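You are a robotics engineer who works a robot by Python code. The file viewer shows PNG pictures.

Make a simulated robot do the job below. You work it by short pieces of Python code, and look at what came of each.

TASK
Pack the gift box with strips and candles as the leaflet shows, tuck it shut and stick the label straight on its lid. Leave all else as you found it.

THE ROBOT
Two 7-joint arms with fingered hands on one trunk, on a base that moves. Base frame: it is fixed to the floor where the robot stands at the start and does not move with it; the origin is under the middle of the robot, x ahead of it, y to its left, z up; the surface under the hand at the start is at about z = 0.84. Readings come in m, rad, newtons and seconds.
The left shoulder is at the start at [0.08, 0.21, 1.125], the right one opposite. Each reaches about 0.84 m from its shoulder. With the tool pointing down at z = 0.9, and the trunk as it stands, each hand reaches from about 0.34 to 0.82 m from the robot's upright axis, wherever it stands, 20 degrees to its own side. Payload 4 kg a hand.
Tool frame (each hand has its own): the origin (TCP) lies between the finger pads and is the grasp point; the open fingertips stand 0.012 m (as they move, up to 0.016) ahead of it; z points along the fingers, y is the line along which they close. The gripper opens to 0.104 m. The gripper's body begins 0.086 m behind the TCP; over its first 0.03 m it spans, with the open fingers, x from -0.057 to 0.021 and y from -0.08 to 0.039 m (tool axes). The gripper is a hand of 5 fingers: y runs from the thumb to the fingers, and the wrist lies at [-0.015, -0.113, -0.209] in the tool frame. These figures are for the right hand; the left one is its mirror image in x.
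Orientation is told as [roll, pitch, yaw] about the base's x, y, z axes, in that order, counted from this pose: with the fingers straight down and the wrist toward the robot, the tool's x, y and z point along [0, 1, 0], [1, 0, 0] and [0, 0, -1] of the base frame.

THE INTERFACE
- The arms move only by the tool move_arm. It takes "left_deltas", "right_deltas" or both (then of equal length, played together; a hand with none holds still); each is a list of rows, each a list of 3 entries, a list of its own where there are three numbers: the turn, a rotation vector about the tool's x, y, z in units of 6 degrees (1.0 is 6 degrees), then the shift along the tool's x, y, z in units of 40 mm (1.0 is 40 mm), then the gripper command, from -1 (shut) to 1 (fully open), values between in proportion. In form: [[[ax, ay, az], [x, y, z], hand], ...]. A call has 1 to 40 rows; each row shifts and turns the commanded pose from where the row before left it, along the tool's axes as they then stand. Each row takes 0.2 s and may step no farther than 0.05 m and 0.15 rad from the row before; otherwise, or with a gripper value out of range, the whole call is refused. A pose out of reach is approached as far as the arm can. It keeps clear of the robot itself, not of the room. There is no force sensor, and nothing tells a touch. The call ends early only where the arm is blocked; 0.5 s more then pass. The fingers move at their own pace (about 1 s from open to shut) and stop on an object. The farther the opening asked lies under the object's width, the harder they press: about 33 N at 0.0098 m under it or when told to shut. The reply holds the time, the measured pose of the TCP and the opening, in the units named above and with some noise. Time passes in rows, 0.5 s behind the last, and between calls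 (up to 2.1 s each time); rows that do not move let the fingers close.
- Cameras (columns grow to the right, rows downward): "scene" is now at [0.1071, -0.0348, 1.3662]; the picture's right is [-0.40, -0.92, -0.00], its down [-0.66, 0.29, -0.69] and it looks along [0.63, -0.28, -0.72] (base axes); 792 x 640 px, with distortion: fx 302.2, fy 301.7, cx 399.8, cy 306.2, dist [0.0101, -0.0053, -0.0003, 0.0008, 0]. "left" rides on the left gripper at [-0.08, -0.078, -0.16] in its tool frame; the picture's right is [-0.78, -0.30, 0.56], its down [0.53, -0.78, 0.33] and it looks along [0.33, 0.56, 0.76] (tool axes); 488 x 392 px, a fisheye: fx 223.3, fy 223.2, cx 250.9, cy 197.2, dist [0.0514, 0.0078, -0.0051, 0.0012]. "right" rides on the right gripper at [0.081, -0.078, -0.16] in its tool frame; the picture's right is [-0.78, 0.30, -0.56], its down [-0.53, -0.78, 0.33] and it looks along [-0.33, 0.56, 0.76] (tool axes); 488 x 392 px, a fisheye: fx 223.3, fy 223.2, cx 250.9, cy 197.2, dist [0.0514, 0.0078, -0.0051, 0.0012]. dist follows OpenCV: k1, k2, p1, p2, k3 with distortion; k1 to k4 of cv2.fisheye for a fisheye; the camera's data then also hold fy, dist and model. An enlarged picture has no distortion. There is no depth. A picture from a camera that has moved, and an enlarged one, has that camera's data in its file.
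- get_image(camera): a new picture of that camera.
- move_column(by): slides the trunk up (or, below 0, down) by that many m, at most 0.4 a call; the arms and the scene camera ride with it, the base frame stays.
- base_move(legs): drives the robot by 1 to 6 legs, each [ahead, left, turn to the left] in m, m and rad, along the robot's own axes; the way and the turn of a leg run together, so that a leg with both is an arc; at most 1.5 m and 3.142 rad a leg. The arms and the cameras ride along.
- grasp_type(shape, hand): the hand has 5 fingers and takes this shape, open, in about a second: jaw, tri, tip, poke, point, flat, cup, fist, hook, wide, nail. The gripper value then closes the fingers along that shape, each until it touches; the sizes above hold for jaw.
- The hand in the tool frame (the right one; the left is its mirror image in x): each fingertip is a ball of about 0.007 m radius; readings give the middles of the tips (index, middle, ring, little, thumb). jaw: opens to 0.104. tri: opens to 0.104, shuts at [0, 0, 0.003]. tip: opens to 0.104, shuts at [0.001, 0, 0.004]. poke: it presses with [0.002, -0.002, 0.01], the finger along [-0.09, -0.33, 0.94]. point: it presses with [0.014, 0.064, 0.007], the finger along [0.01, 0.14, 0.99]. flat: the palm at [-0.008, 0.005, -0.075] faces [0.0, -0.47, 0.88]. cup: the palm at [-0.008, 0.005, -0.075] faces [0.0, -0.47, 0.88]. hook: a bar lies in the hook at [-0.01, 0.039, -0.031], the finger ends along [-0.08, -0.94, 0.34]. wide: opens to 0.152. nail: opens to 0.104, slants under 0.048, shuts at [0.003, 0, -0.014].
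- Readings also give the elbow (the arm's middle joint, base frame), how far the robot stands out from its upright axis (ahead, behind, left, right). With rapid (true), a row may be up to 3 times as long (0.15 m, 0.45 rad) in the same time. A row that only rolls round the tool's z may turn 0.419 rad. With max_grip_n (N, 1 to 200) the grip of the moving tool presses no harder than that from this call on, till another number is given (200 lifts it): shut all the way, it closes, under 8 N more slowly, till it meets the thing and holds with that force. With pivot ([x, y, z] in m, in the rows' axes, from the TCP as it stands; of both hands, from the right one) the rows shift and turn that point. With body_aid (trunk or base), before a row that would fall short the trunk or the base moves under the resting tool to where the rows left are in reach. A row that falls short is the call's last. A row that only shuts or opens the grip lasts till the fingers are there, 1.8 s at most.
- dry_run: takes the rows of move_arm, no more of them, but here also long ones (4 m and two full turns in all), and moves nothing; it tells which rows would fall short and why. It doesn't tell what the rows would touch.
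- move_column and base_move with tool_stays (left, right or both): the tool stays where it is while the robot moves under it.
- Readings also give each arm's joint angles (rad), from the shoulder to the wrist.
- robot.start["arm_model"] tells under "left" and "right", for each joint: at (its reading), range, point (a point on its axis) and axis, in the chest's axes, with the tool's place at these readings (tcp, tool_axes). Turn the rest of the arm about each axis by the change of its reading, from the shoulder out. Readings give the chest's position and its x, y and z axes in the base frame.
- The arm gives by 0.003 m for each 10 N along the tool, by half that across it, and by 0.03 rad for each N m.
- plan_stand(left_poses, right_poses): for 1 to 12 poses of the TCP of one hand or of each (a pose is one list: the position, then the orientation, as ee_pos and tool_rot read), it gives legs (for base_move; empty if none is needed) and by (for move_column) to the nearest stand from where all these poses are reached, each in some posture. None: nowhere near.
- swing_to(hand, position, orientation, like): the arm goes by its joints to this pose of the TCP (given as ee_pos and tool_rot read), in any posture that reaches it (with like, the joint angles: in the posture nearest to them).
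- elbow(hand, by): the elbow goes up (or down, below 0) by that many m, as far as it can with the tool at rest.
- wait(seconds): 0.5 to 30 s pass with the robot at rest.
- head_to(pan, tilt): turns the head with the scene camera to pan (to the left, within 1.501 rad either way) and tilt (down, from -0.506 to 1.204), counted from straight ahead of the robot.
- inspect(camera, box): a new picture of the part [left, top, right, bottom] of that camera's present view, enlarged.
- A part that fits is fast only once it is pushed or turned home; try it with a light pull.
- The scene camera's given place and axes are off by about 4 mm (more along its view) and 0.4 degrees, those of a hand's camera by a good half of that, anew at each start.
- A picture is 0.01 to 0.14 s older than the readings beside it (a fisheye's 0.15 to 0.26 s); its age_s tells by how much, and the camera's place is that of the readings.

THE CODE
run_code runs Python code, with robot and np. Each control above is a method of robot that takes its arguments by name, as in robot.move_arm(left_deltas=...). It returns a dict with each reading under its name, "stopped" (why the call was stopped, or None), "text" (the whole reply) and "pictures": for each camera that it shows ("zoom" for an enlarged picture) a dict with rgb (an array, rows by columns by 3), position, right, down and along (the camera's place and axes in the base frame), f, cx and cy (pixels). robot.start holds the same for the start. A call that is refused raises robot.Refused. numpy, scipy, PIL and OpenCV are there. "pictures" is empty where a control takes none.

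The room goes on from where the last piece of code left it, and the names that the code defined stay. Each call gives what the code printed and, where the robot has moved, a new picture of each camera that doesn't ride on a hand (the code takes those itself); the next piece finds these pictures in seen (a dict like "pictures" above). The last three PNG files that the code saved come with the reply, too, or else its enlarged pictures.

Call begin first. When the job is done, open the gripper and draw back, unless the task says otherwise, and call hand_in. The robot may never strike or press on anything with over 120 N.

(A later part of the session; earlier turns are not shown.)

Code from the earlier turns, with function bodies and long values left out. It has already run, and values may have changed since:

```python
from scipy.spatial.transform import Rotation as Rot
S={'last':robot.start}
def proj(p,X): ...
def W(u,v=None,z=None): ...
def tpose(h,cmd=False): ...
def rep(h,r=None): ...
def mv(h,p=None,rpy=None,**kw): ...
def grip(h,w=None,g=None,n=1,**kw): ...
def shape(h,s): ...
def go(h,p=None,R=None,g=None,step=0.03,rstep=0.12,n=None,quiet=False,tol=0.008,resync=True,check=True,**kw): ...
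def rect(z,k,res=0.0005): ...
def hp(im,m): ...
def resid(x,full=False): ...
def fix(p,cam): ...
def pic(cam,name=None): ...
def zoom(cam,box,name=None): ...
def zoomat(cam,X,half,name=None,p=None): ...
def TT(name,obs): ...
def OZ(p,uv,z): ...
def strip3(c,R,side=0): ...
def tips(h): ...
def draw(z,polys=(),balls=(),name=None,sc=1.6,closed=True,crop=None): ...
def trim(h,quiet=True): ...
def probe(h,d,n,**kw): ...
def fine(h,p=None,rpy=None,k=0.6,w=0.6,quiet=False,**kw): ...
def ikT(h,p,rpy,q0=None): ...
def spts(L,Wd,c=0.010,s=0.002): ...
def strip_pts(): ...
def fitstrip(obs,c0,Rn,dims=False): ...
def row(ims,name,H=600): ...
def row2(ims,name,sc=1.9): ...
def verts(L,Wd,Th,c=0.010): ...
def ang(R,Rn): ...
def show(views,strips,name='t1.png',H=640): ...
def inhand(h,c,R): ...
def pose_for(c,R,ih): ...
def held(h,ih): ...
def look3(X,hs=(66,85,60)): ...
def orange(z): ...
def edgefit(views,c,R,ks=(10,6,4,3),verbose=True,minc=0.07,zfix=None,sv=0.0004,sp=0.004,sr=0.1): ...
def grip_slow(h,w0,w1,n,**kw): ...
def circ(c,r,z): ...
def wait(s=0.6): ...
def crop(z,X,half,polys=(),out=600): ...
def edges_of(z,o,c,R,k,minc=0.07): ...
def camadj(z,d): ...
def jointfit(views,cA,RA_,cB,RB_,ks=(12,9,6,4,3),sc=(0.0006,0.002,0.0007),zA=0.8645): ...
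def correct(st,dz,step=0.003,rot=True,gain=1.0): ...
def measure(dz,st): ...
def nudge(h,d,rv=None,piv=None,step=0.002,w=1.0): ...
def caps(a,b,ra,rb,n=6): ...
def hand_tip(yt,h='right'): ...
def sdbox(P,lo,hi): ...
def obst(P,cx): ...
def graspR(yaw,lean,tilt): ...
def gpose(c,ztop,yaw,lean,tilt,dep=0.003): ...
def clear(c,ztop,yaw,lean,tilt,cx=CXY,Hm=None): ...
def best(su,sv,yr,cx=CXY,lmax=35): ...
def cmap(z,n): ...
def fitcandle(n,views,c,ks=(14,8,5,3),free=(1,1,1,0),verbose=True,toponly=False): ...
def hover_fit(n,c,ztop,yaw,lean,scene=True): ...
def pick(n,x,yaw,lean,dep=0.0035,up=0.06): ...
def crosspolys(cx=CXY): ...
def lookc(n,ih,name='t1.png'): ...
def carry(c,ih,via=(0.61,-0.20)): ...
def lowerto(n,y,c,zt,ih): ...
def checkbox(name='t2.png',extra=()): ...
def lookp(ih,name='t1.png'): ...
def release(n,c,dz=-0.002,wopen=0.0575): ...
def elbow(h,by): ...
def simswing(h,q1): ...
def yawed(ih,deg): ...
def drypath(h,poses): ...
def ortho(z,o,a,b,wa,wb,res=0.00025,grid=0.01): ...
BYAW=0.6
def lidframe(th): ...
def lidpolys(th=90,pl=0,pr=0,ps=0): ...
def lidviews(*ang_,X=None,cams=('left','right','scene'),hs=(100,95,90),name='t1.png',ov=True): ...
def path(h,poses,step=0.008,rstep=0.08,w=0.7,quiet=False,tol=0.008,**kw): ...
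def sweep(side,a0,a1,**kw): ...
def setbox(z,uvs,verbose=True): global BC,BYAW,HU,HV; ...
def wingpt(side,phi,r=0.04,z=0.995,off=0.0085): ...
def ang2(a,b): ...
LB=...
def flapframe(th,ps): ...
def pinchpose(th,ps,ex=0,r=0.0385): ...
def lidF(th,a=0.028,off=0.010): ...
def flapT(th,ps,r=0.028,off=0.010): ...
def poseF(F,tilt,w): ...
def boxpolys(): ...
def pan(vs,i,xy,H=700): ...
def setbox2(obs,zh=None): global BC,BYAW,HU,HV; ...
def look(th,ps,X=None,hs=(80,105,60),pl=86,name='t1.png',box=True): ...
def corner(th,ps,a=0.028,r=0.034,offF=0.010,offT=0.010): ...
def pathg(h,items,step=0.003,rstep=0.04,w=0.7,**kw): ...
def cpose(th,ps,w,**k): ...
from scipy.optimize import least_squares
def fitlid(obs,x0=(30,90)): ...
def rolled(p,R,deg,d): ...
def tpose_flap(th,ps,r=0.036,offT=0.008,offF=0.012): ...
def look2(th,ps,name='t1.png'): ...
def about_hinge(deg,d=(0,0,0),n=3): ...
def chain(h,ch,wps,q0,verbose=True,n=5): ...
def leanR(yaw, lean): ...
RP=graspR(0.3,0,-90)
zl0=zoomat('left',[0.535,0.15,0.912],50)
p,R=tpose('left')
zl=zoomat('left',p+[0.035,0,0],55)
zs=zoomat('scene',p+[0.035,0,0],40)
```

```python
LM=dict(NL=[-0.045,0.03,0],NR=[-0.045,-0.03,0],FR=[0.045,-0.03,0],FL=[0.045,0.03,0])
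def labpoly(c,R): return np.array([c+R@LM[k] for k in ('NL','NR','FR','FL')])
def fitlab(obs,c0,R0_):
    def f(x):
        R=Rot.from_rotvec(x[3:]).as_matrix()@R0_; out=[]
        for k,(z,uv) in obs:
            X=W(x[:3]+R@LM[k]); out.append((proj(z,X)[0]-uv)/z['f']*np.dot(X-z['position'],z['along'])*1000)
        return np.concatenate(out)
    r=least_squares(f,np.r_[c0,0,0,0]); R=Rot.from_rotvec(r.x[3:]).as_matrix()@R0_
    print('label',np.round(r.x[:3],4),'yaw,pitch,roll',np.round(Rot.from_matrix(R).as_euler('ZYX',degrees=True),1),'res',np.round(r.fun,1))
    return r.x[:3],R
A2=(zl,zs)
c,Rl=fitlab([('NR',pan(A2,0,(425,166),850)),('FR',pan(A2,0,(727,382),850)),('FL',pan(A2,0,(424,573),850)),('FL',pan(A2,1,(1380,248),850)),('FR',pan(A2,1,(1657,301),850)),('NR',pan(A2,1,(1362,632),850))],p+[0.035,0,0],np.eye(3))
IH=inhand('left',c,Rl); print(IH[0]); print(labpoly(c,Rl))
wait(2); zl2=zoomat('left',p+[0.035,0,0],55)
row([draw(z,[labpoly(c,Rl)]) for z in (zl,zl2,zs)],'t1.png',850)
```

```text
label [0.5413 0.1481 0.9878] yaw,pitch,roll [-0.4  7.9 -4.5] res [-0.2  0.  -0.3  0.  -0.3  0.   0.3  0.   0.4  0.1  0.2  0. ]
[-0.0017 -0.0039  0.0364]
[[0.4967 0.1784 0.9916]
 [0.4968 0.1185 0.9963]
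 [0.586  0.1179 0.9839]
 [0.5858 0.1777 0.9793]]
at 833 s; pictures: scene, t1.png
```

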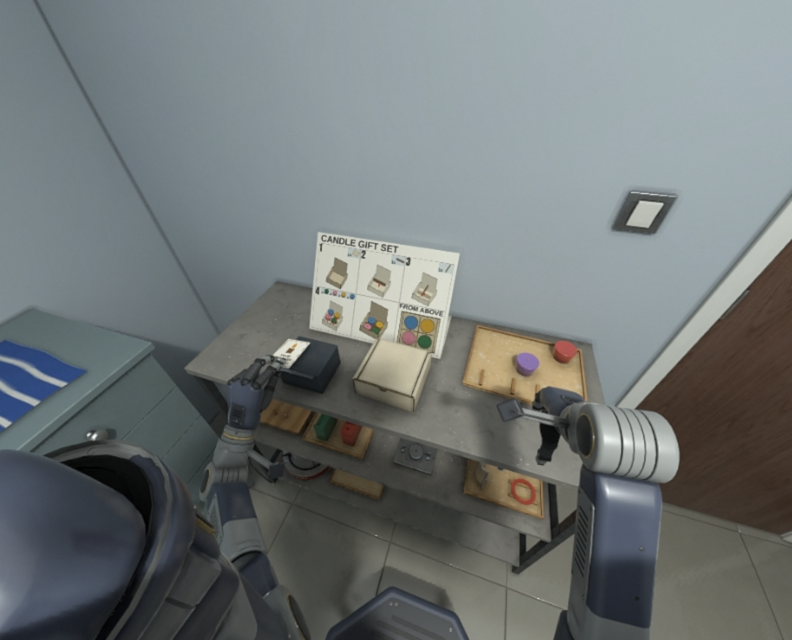

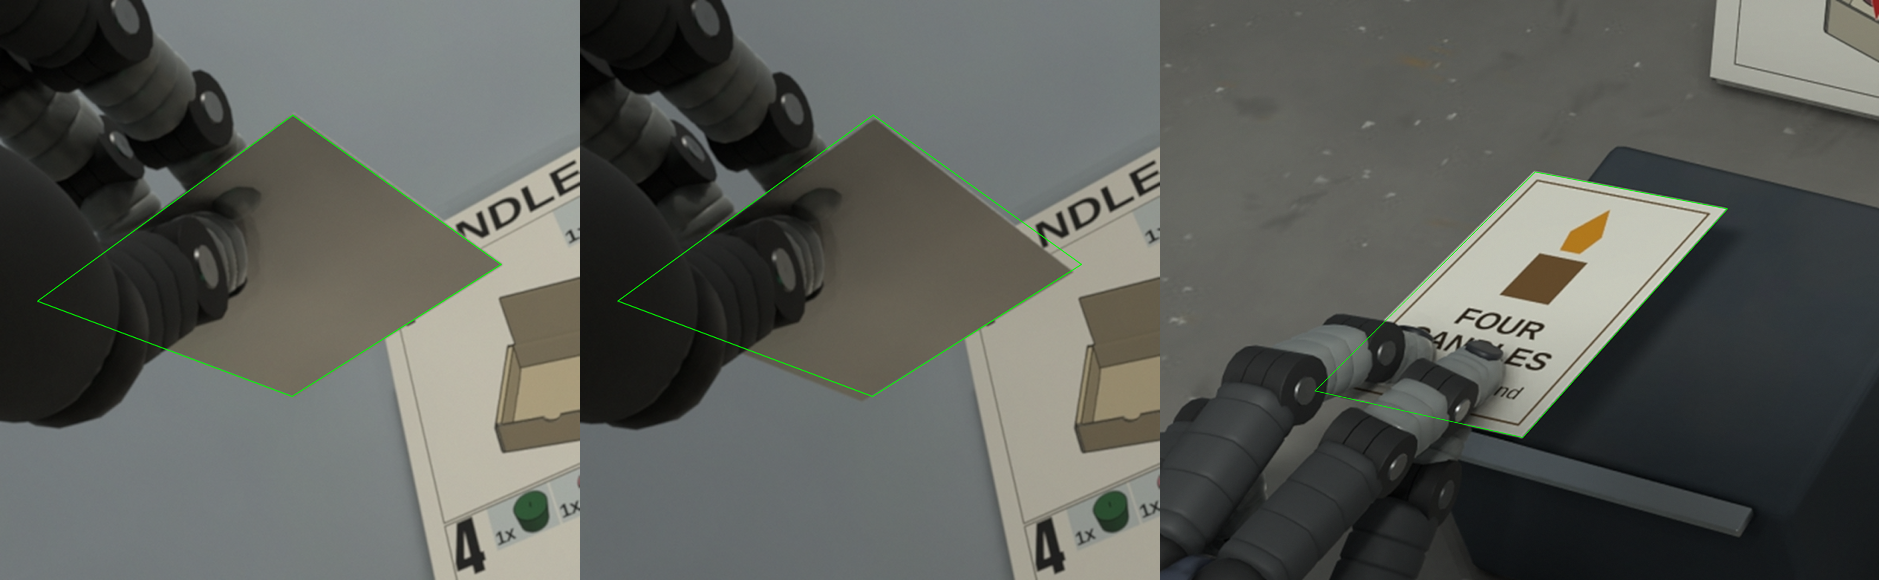

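```python
grip('left',g=-1,max_grip_n=10,n=1)
shape('right','poke')
RR=graspR(78,0,-15)
print(drypath('right',[(np.array([0.64,-0.22,1.03]),graspR(45,0,-10)),(np.array([0.70,-0.085,0.99]),RR),(np.array([0.682,-0.073,0.915]),RR),(np.array([0.60,-0.05,0.915]),RR)]))
mv('right',[0.64,-0.22,1.03],graspR(45,0,-10),step=0.03,rstep=0.14)
mv('right',[0.70,-0.10,0.99],RR,step=0.03,rstep=0.14); wait(0.6)
print(S['last']['right_fingertips'],tips('right'),S['last']['left_fingertips'])
zl2=zoomat('left',p+[0.035,0,0],55); zr=zoomat('right',[0.64,-0.07,0.905],120); zs=zoomat('scene',[0.64,-0.07,0.93],70)
row([draw(zl2,[labpoly(c,Rl)]),draw(zr,boxpolys()[:1]),zs],'t1.png',850)
```

```text
left T [0.5049 0.1497 0.9917] rpy [-47.3 -90.   47.5] w 0.0001 err mm [-0.1 -0.3  1.7] deg [-0.   0.  -0.1] stop: None q [ 1.4  -0.03 -0.41  1.22  2.38 -1.38 -2.23]
right poke 0.0001 [[0.0021, 0.0076, 0.0043], [-0.0088, -0.0023, -0.0428], [-0.0246, -0.007, -0.0505], [-0.0399, -0.0097, -0.0544], [0.0105, 0.001, -0.0379]]
15
every row is in reach
right fingertips at the last pose, as now bent (base frame): [[0.548, -0.248, 0.911], [0.546, -0.272, 0.955], [0.556, -0.285, 0.962], [0.567, -0.295, 0.964], [0.532, -0.257, 0.952]]
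right T [ 0.6415 -0.2192  1.0293] rpy [  0.1 -10.1  44.9] w 0.0001 err mm [ 1.5  0.8 -0.7] deg [ 0.2 -0.  -0.1] stop: None q [-0.46  0.72  0.2   1.46  0.24 -1.44 -0.46]
right T [ 0.6997 -0.0994  0.9907] rpy [  0.  -14.8  78.1] w 0.0001 err mm [-0.3  0.6  0.7] deg [-0.2  0.   0.1] stop: None q [-0.42  1.17  0.19  0.46  0.64 -1.18 -1.18]
[[0.0024, 0.0017, 0.0033], [-0.0083, -0.0038, -0.0475], [-0.0252, -0.0075, -0.0546], [-0.0362, -0.0089, -0.0624], [0.0064, -0.0033, -0.0408]] [[ 0.6981 -0.0963  0.9875]
 [ 0.7048 -0.1164  1.0352]
 [ 0.7202 -0.1252  1.0412]
 [ 0.7303 -0.1307  1.0483]
 [ 0.6908 -0.1112  1.0289]] [[-0.0089, 0.0054, 0.0048], [0.0102, 0.0051, 0.0043], [0.0246, -0.0039, -0.0649], [0.0365, -0.0045, -0.071], [-0.0004, -0.0058, 0.0024]]
at 840 s; pictures: scene, t1.png
```

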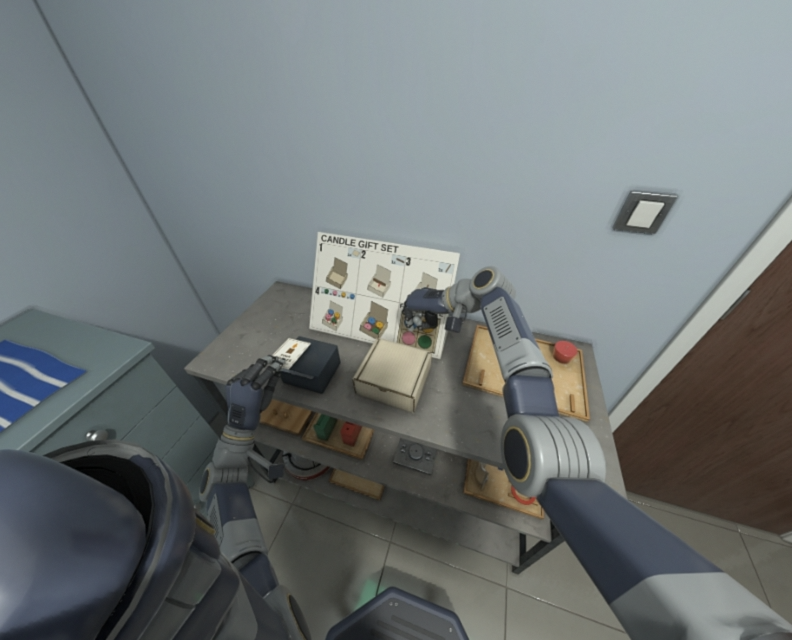

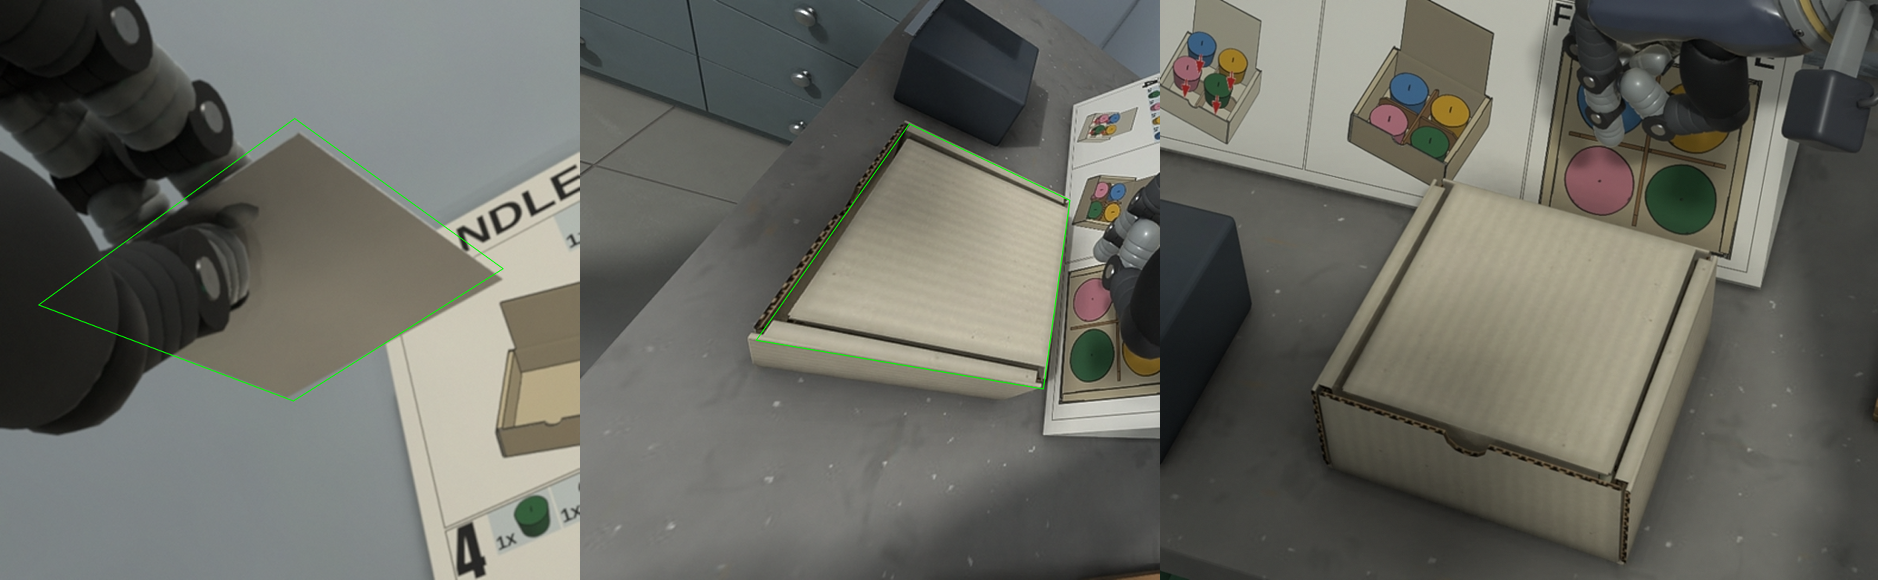

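```python
Rb=Rot.from_euler('z',BYAW,degrees=True).as_matrix()
def lidortho(z,o=None,res=0.0002):
    Rb=Rot.from_euler('z',BYAW,degrees=True).as_matrix(); o=np.array([BC[0],BC[1],0.9055]) if o is None else o
    return ortho(z,o,-Rb[:,1],Rb[:,0],0.09,0.085,res=res)
row([lidortho(zs),lidortho(zr)],'t2.png',850)
A1=(zl2,zr,zs)
c,Rl=fitlab([('NR',pan(A1,0,(298,133),850)),('FR',pan(A1,0,(502,278),850)),('FL',pan(A1,0,(289,399),850))],c,Rl)
IH=inhand('left',c,Rl); print(IH[0])
def labtarget(beta,lift,LC):
    R=Rot.from_euler('ZY',[BYAW,beta],degrees=True).as_matrix(); Rb=Rot.from_euler('z',BYAW,degrees=True).as_matrix()
    far=np.array([LC[0],LC[1],0.9060+lift])+Rb[:,0]*0.045
    return far-R[:,0]*0.045,R
LC=lidframe(0)[0]+0.0695*lidframe(0)[1]; print(LC)
pt,Rt=pose_for(*labtarget(28,0.025,LC),IH); print(pt,Rt)
print(drypath('left',[(np.array([0.54,0.04,1.0]),Rt),(pt,Rt),(pt-[0,0,0.025],Rt)]))
```

```text
label [0.5431 0.1495 0.9875] yaw,pitch,roll [-0.1  7.5 -2. ] res [-0.  0.  0.  0. -0. -0.]
[-0.0007 -0.0041  0.0382]
[ 0.6444 -0.0713  0.9055]
[ 0.6154 -0.0693  0.9693] [[ 0.0598  0.3477  0.9357]
 [ 0.9977 -0.0505 -0.045 ]
 [ 0.0316  0.9363 -0.3499]]
8
every row is in reach
left fingertips at the last pose, as now bent (base frame): [[0.555, -0.29, 0.947], [0.562, -0.273, 0.948], [0.506, -0.232, 0.964], [0.505, -0.219, 0.965], [0.554, -0.279, 0.937]]
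at 840 s; pictures: scene, t2.png
```

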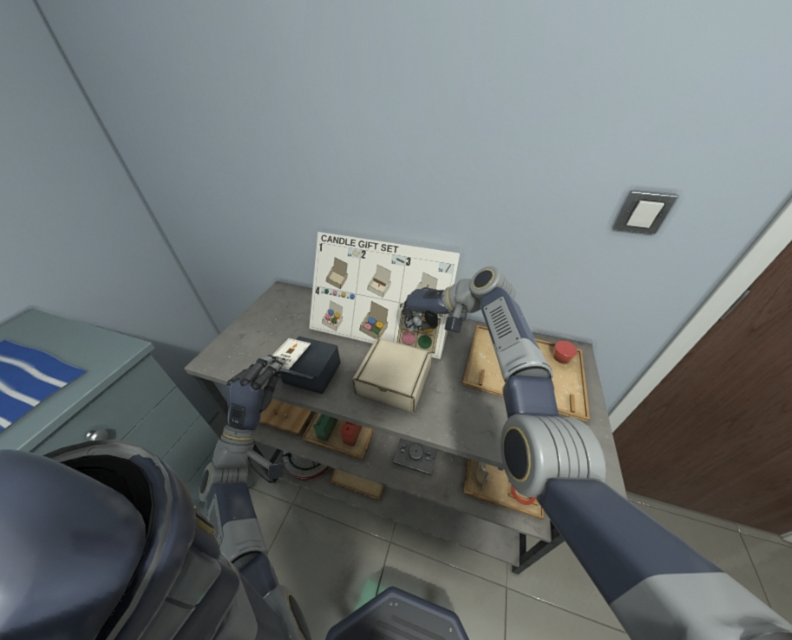

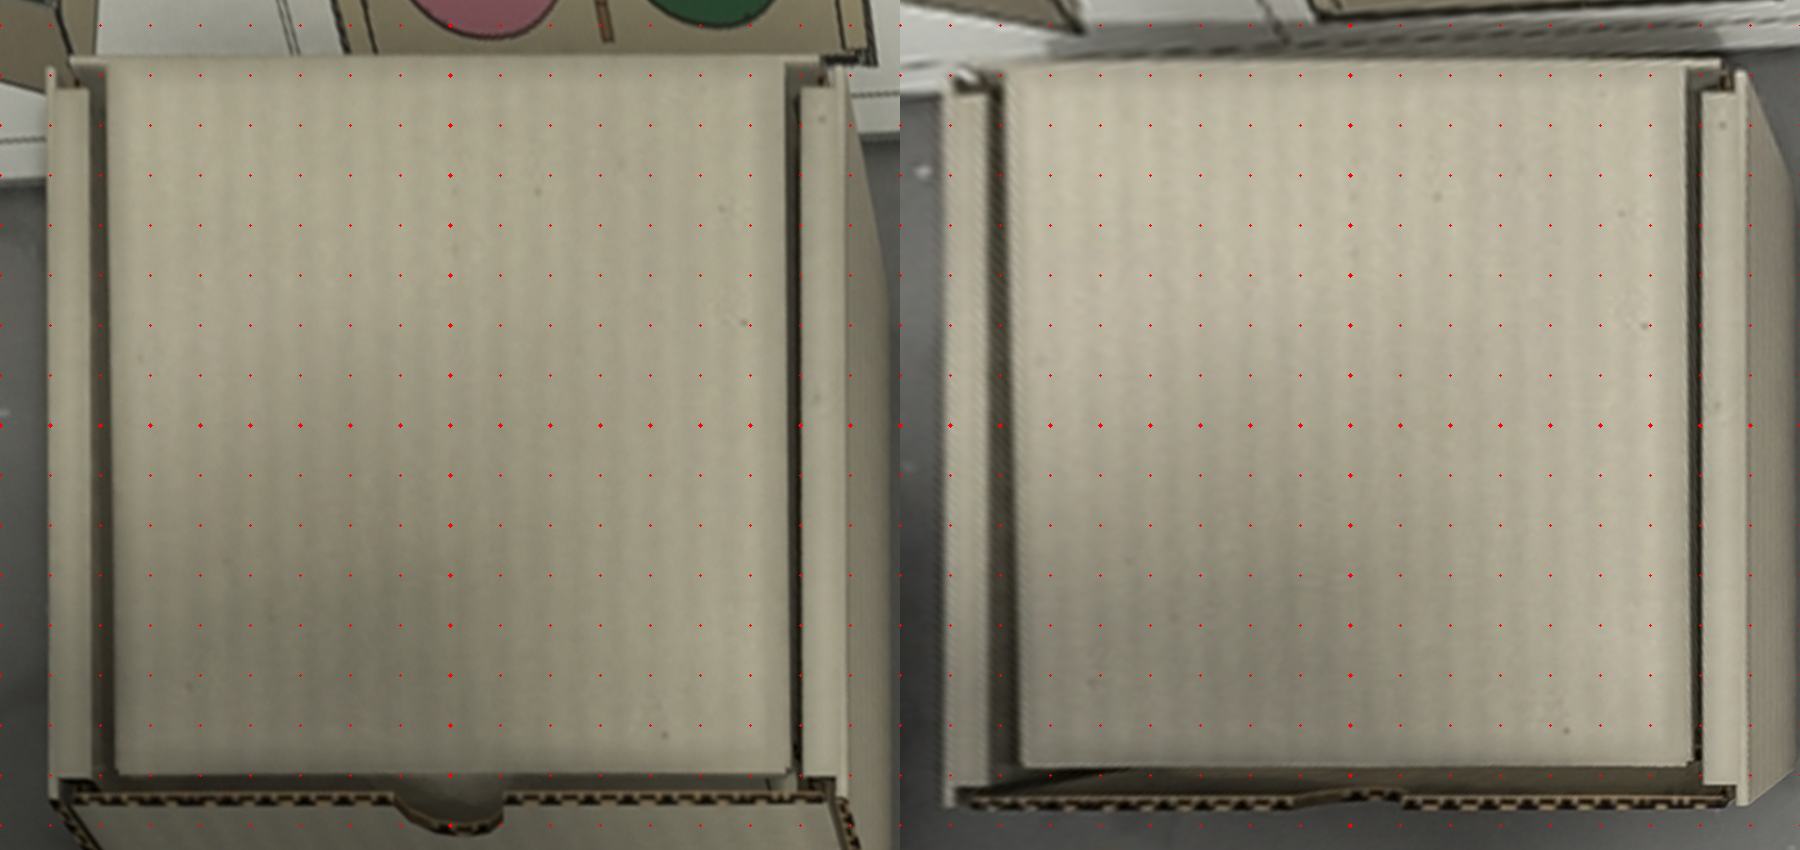

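```python
LC=np.array([0.6437,-0.0713,0.9055])
pt,Rt=pose_for(*labtarget(28,0.025,LC),IH)
path('left',[(np.array([0.54,0.04,1.0]),Rt),(pt,Rt)],step=0.012,rstep=0.06)
c,Rl=held('left',IH)
def look3(name='t1.png',ov=True):
    c,Rl=held('left',IH)
    vs=(zoomat('left',c,60),zoomat('right',c,85),zoomat('scene',c,45))
    row([draw(z,[labpoly(c,Rl)] if ov else []) for z in vs],name,850); return vs
vs=look3(); print(S['last']['left_fingertips'])
row(vs,'t2.png',850)
```

```text
left T [ 0.6158 -0.0692  0.9688] rpy [  5.7 -69.4  -8.6] w 0.0001 err mm [ 1.2  0.1 -0.5] deg [0.2 0.  0.1] stop: None q [ 1.35 -0.35 -0.91  1.54  2.12 -0.71 -2.43]
[[-0.0079, 0.0072, 0.0025], [0.0091, 0.0053, 0.0043], [0.0246, -0.0039, -0.0649], [0.0365, -0.0045, -0.071], [0.0002, -0.005, 0.0014]]
at 845 s; pictures: scene, t1.png, t2.png
```

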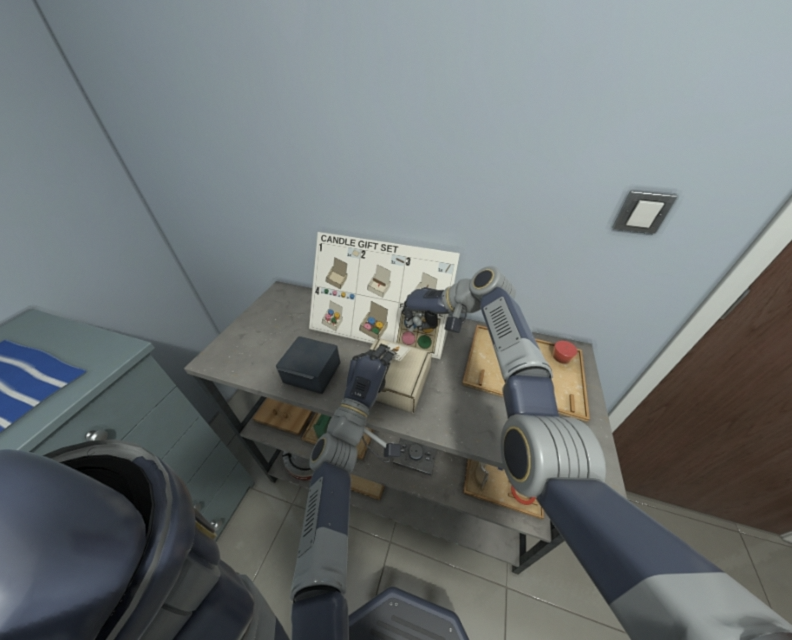

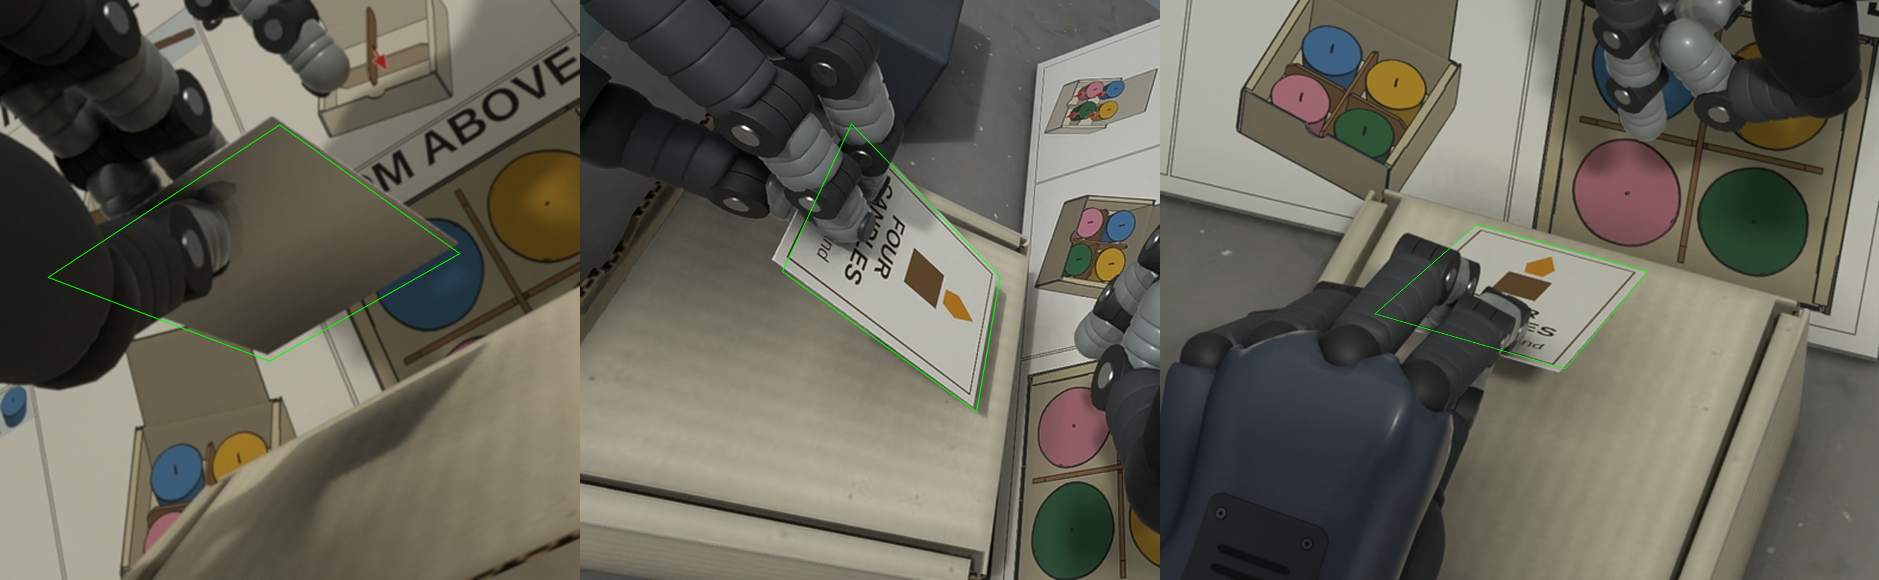

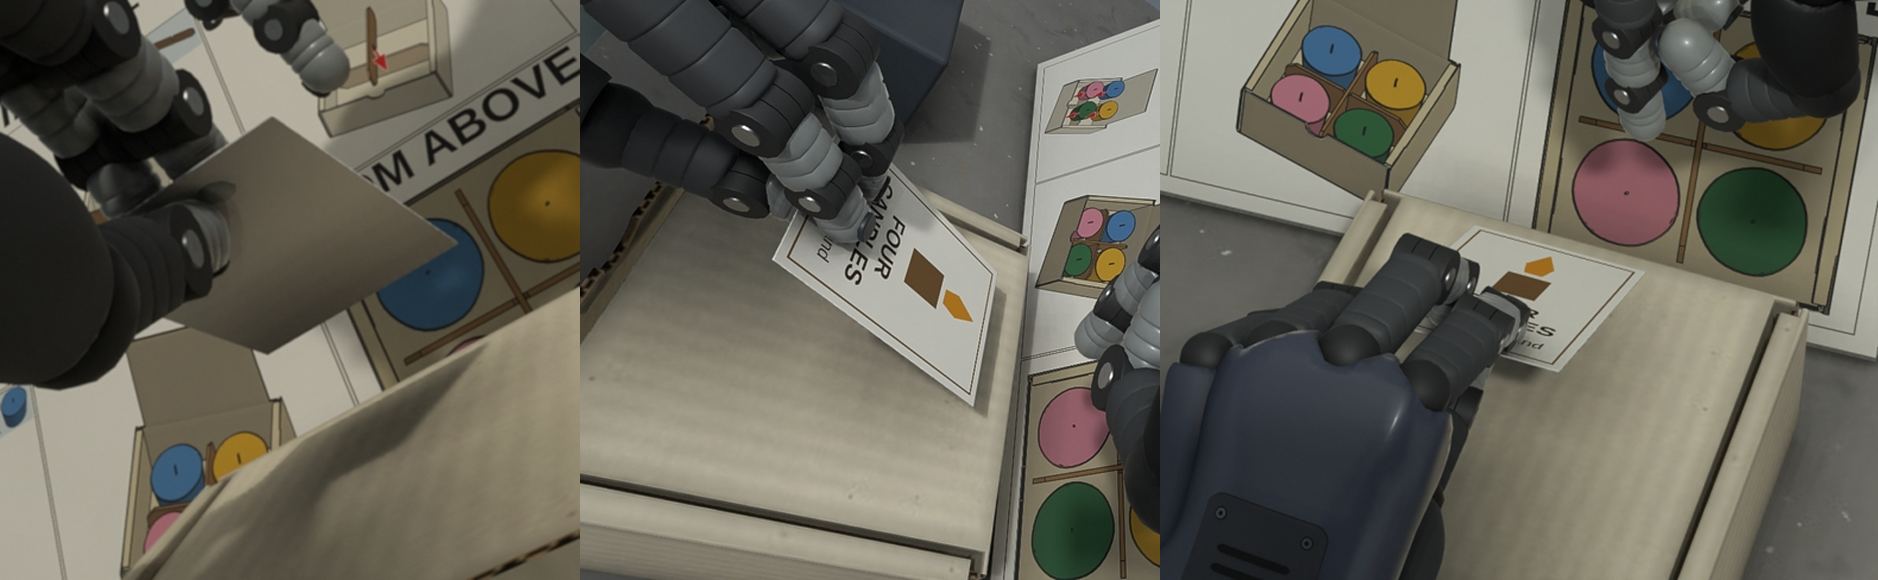

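```python
c,Rl=fitlab([('NR',pan(vs,0,(272,117),850)),('FR',pan(vs,0,(460,243),850)),('FL',pan(vs,0,(268,354),850)),
 ('NR',pan(vs,1,(772,259),850)),('FR',pan(vs,1,(973,406),850)),('FL',pan(vs,1,(995,275),850)),
 ('NR',pan(vs,2,(1560,371),850)),('FR',pan(vs,2,(1644,271),850)),('FL',pan(vs,2,(1477,226),850))],c,Rl)
print(labpoly(c,Rl)); IH=inhand('left',c,Rl)
pt,Rt=pose_for(*labtarget(27,0.004,LC),IH)
fine('left',pt,Rt,k=0.8,step=0.004)
vs=look3(); row(vs,'t2.png',850); print(labpoly(*held('left',IH)))
```

```text
label [ 0.6474 -0.0715  0.9534] yaw,pitch,roll [-3.3 27.5 -1. ] res [-0.8 -0.  -1.3  0.2 -0.6  0.6  0.   0.7 -0.2  1.1  0.5 -0.2 -0.   0.1  1.4  0.4 -0.3  0.1]
[[ 0.609  -0.0392  0.9737]
 [ 0.606  -0.0991  0.9746]
 [ 0.6857 -0.1037  0.933 ]
 [ 0.6887 -0.0438  0.9321]]
left T [ 0.6142 -0.0689  0.9456] rpy [  7.6 -69.7 -10.4] w 0.0001 err mm [-2.8  0.6 -0. ] deg [-0.2  0.2 -0.2] stop: None q [ 1.4  -0.35 -0.92  1.45  2.16 -0.78 -2.51]
[[ 0.6073 -0.039   0.9508]
 [ 0.6043 -0.0989  0.951 ]
 [ 0.6842 -0.1032  0.9099]
 [ 0.6873 -0.0433  0.9097]]
at 847 s; pictures: scene, t1.png, t2.png
```

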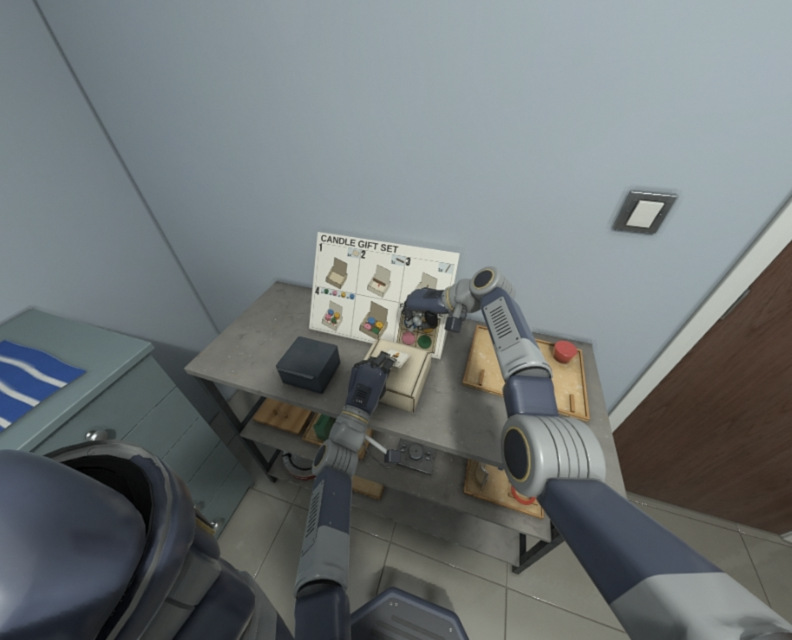

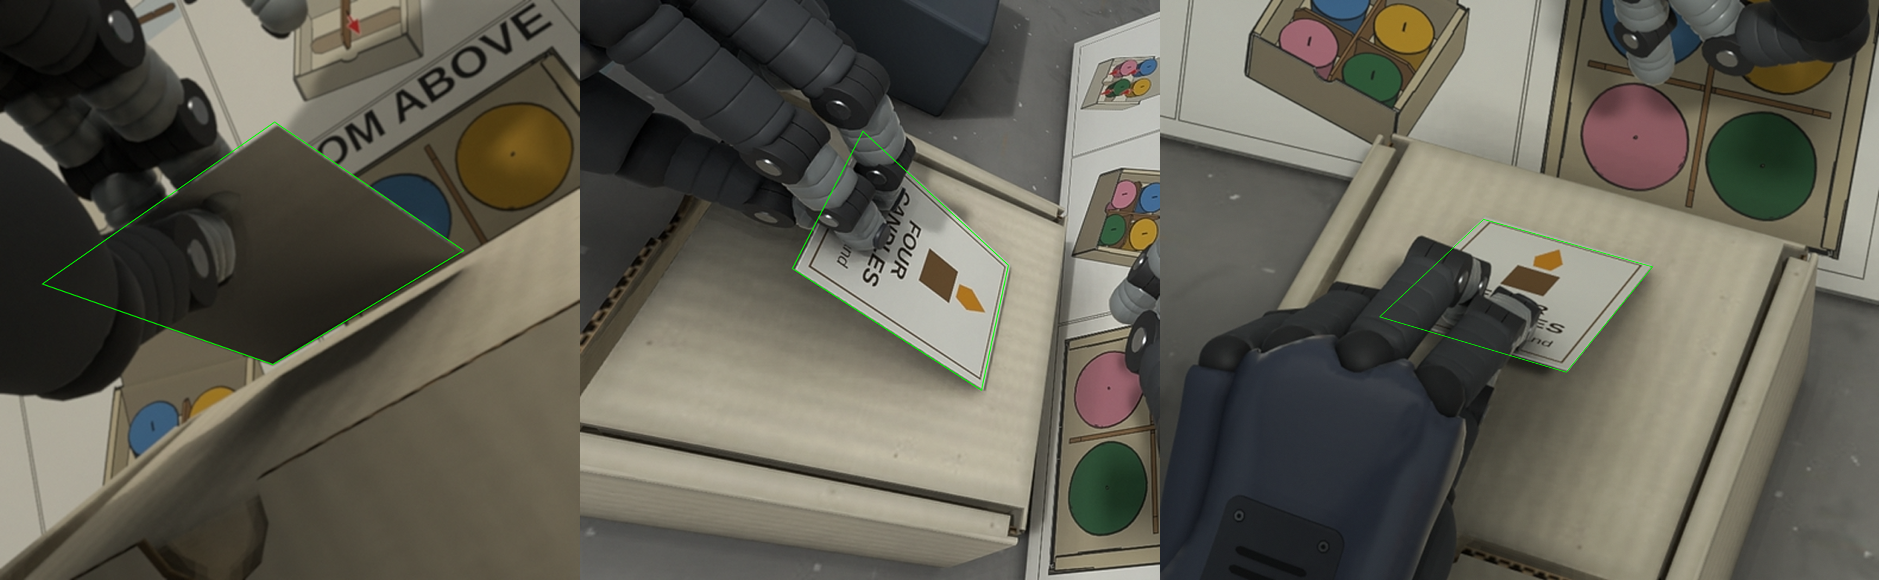

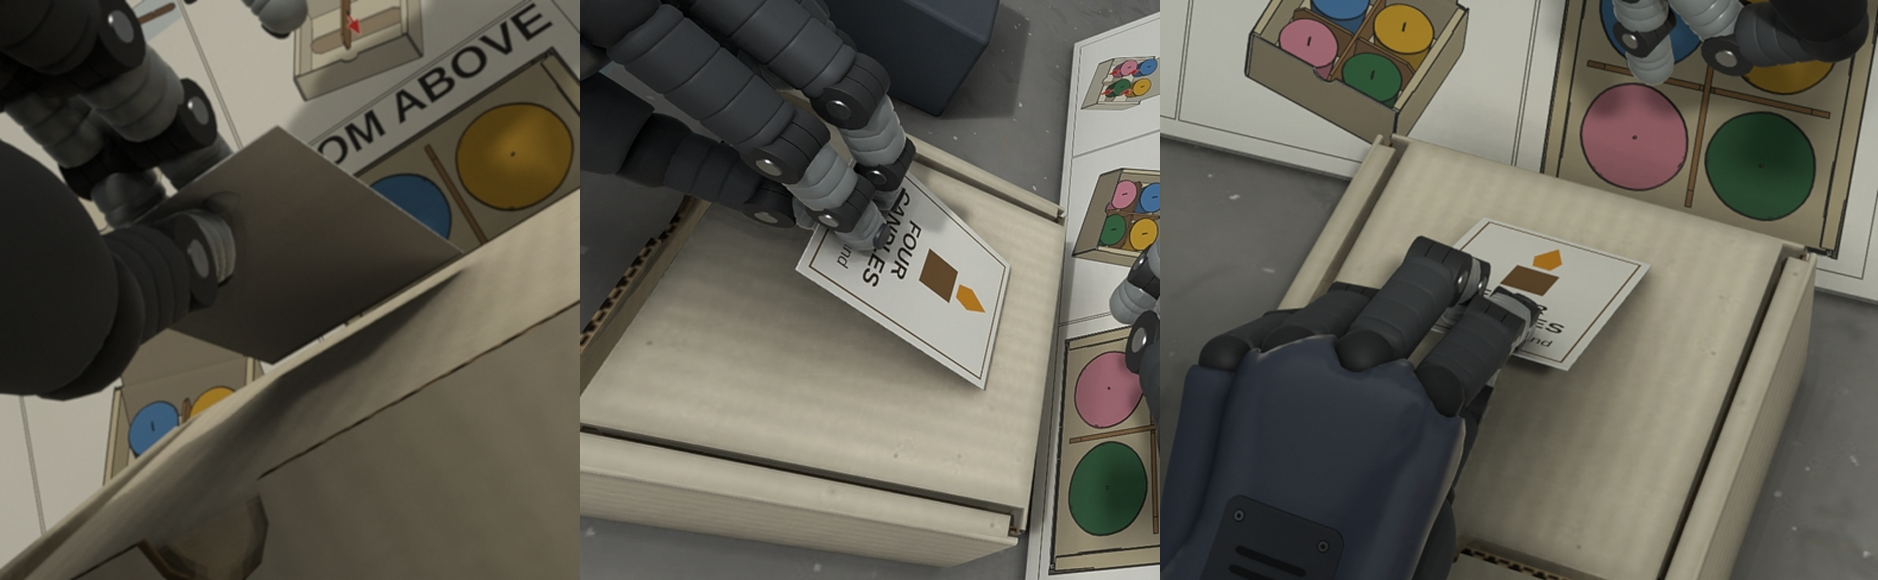

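```python
pm,_=tpose('left'); _,Rc=tpose('left',True)
fine('left',pm+[0.002,0,-0.0065],Rc,k=0.8,step=0.0015)
vs=look3(); print(labpoly(*held('left',IH)))
zs=zoomat('scene',[0.64,-0.07,0.91],55); zr=zoomat('right',[0.66,-0.075,0.905],110)
row([lidortho(zs),lidortho(zr)],'t2.png',850)
```

```text
left T [ 0.6165 -0.0697  0.9392] rpy [  8.1 -70.1 -11. ] w 0.0001 err mm [ 0.3 -0.7  0.1] deg [-0.1 -0.3 -0.3] stop: None q [ 1.42 -0.34 -0.94  1.41  2.19 -0.81 -2.54]
[[ 0.6096 -0.0397  0.9444]
 [ 0.6065 -0.0997  0.9445]
 [ 0.6868 -0.1039  0.904 ]
 [ 0.6899 -0.044   0.9039]]
at 849 s; pictures: scene, t1.png, t2.png
```

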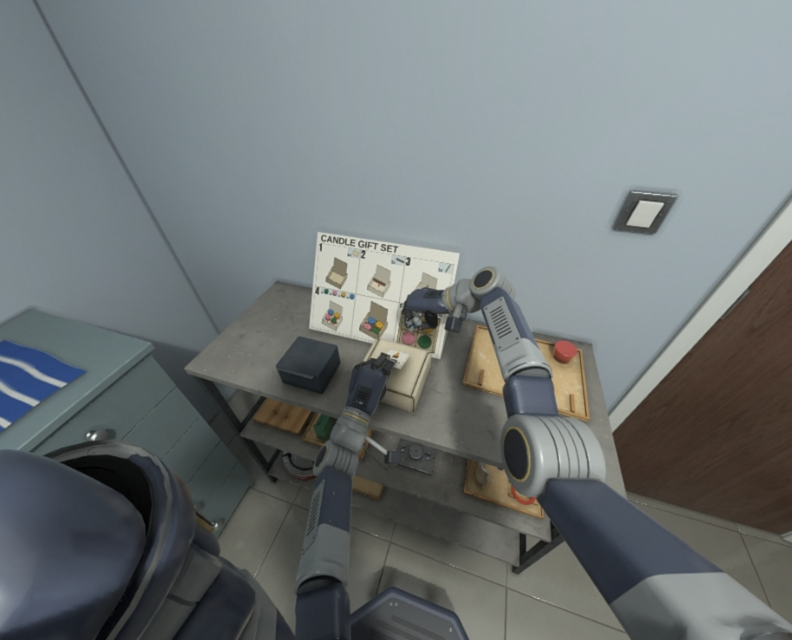

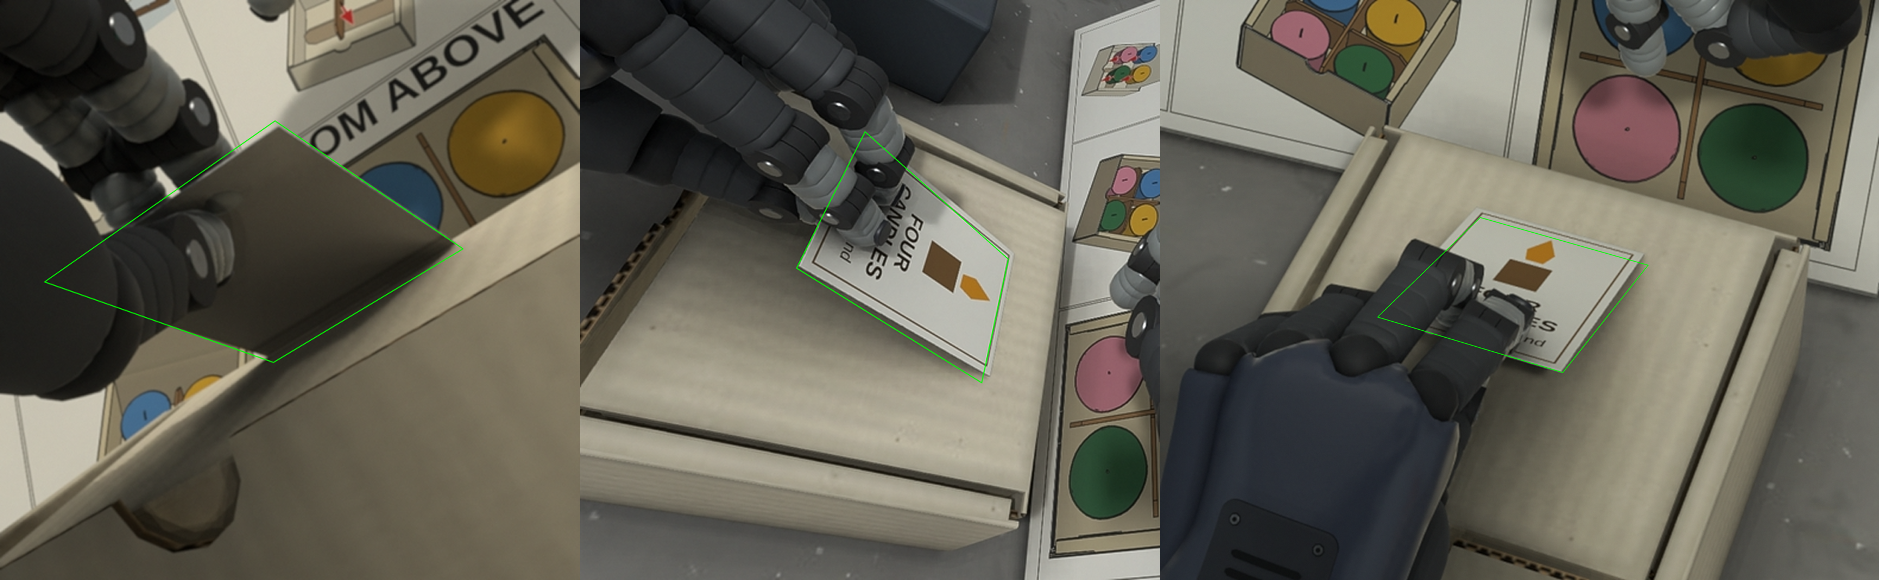

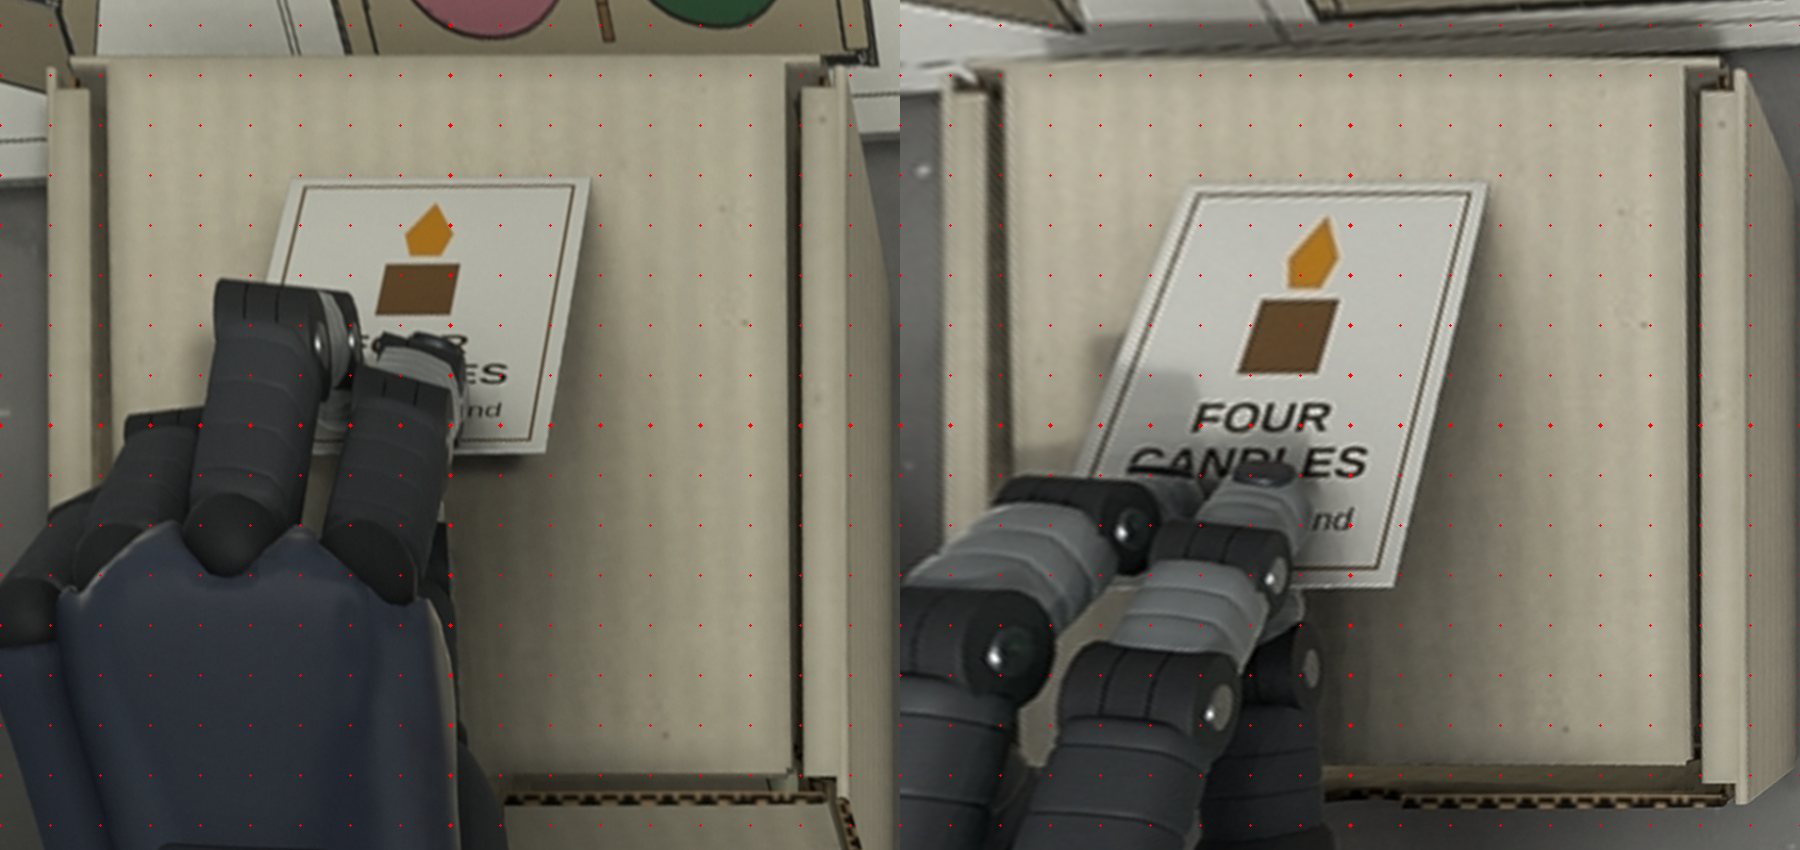

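```python
def rtip(X,R=None):
    R=RR if R is None else R; return np.array(X)-R@np.array(S['last']['right_fingertips'][0])
mv('right',rtip([0.684,-0.0735,0.945]),RR,step=0.012); wait(0.4)
fine('right',rtip([0.6805,-0.0735,0.925]),RR,k=0.8,step=0.004)
print(tips('right')[0])
d=np.array([0.6805,-0.0735,0.9165])-tips('right')[0]
nudge('right',d,step=0.0015)
print(tips('right')[0]); rep('left')
vs=look3(ov=False)
zs=zoomat('scene',[0.64,-0.07,0.91],55); zr=zoomat('right',[0.65,-0.075,0.905],150)
row([lidortho(zs),lidortho(zr)],'t2.png',850)
```

```text
right T [ 0.6857 -0.0776  0.949 ] rpy [  0.  -14.8  78. ] w 0.0001 err mm [-0.1 -1.1  1.3] deg [-0.2  0.   0. ] stop: None q [-0.46  1.12  0.2   0.4   0.66 -1.07 -1.23]
right T [ 0.6833 -0.078   0.9278] rpy [  0.  -14.8  78. ] w 0.0001 err mm [ 1.  -1.5  0.1] deg [-0.2  0.   0. ] stop: None q [-0.46  1.1   0.21  0.36  0.67 -1.03 -1.27]
[ 0.6815 -0.075   0.925 ]
right T [ 0.6819 -0.0776  0.9205] rpy [ -0.2 -15.1  78. ] w 0.0001 err mm [ 0.5 -2.7  1.3] deg [ 0.1 -0.2 -0.1] stop: None q [-0.46  1.1   0.21  0.34  0.68 -1.01 -1.29]
[ 0.6801 -0.0757  0.9179]
left T [ 0.6161 -0.0697  0.9392] rpy [  8.1 -70.1 -11. ] w 0.0001 err mm [-0.  -0.8  0.1] deg [-0.1 -0.3 -0.3] stop: None q [ 1.42 -0.34 -0.94  1.41  2.19 -0.81 -2.54]
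at 856 s; pictures: scene, t1.png, t2.png
```

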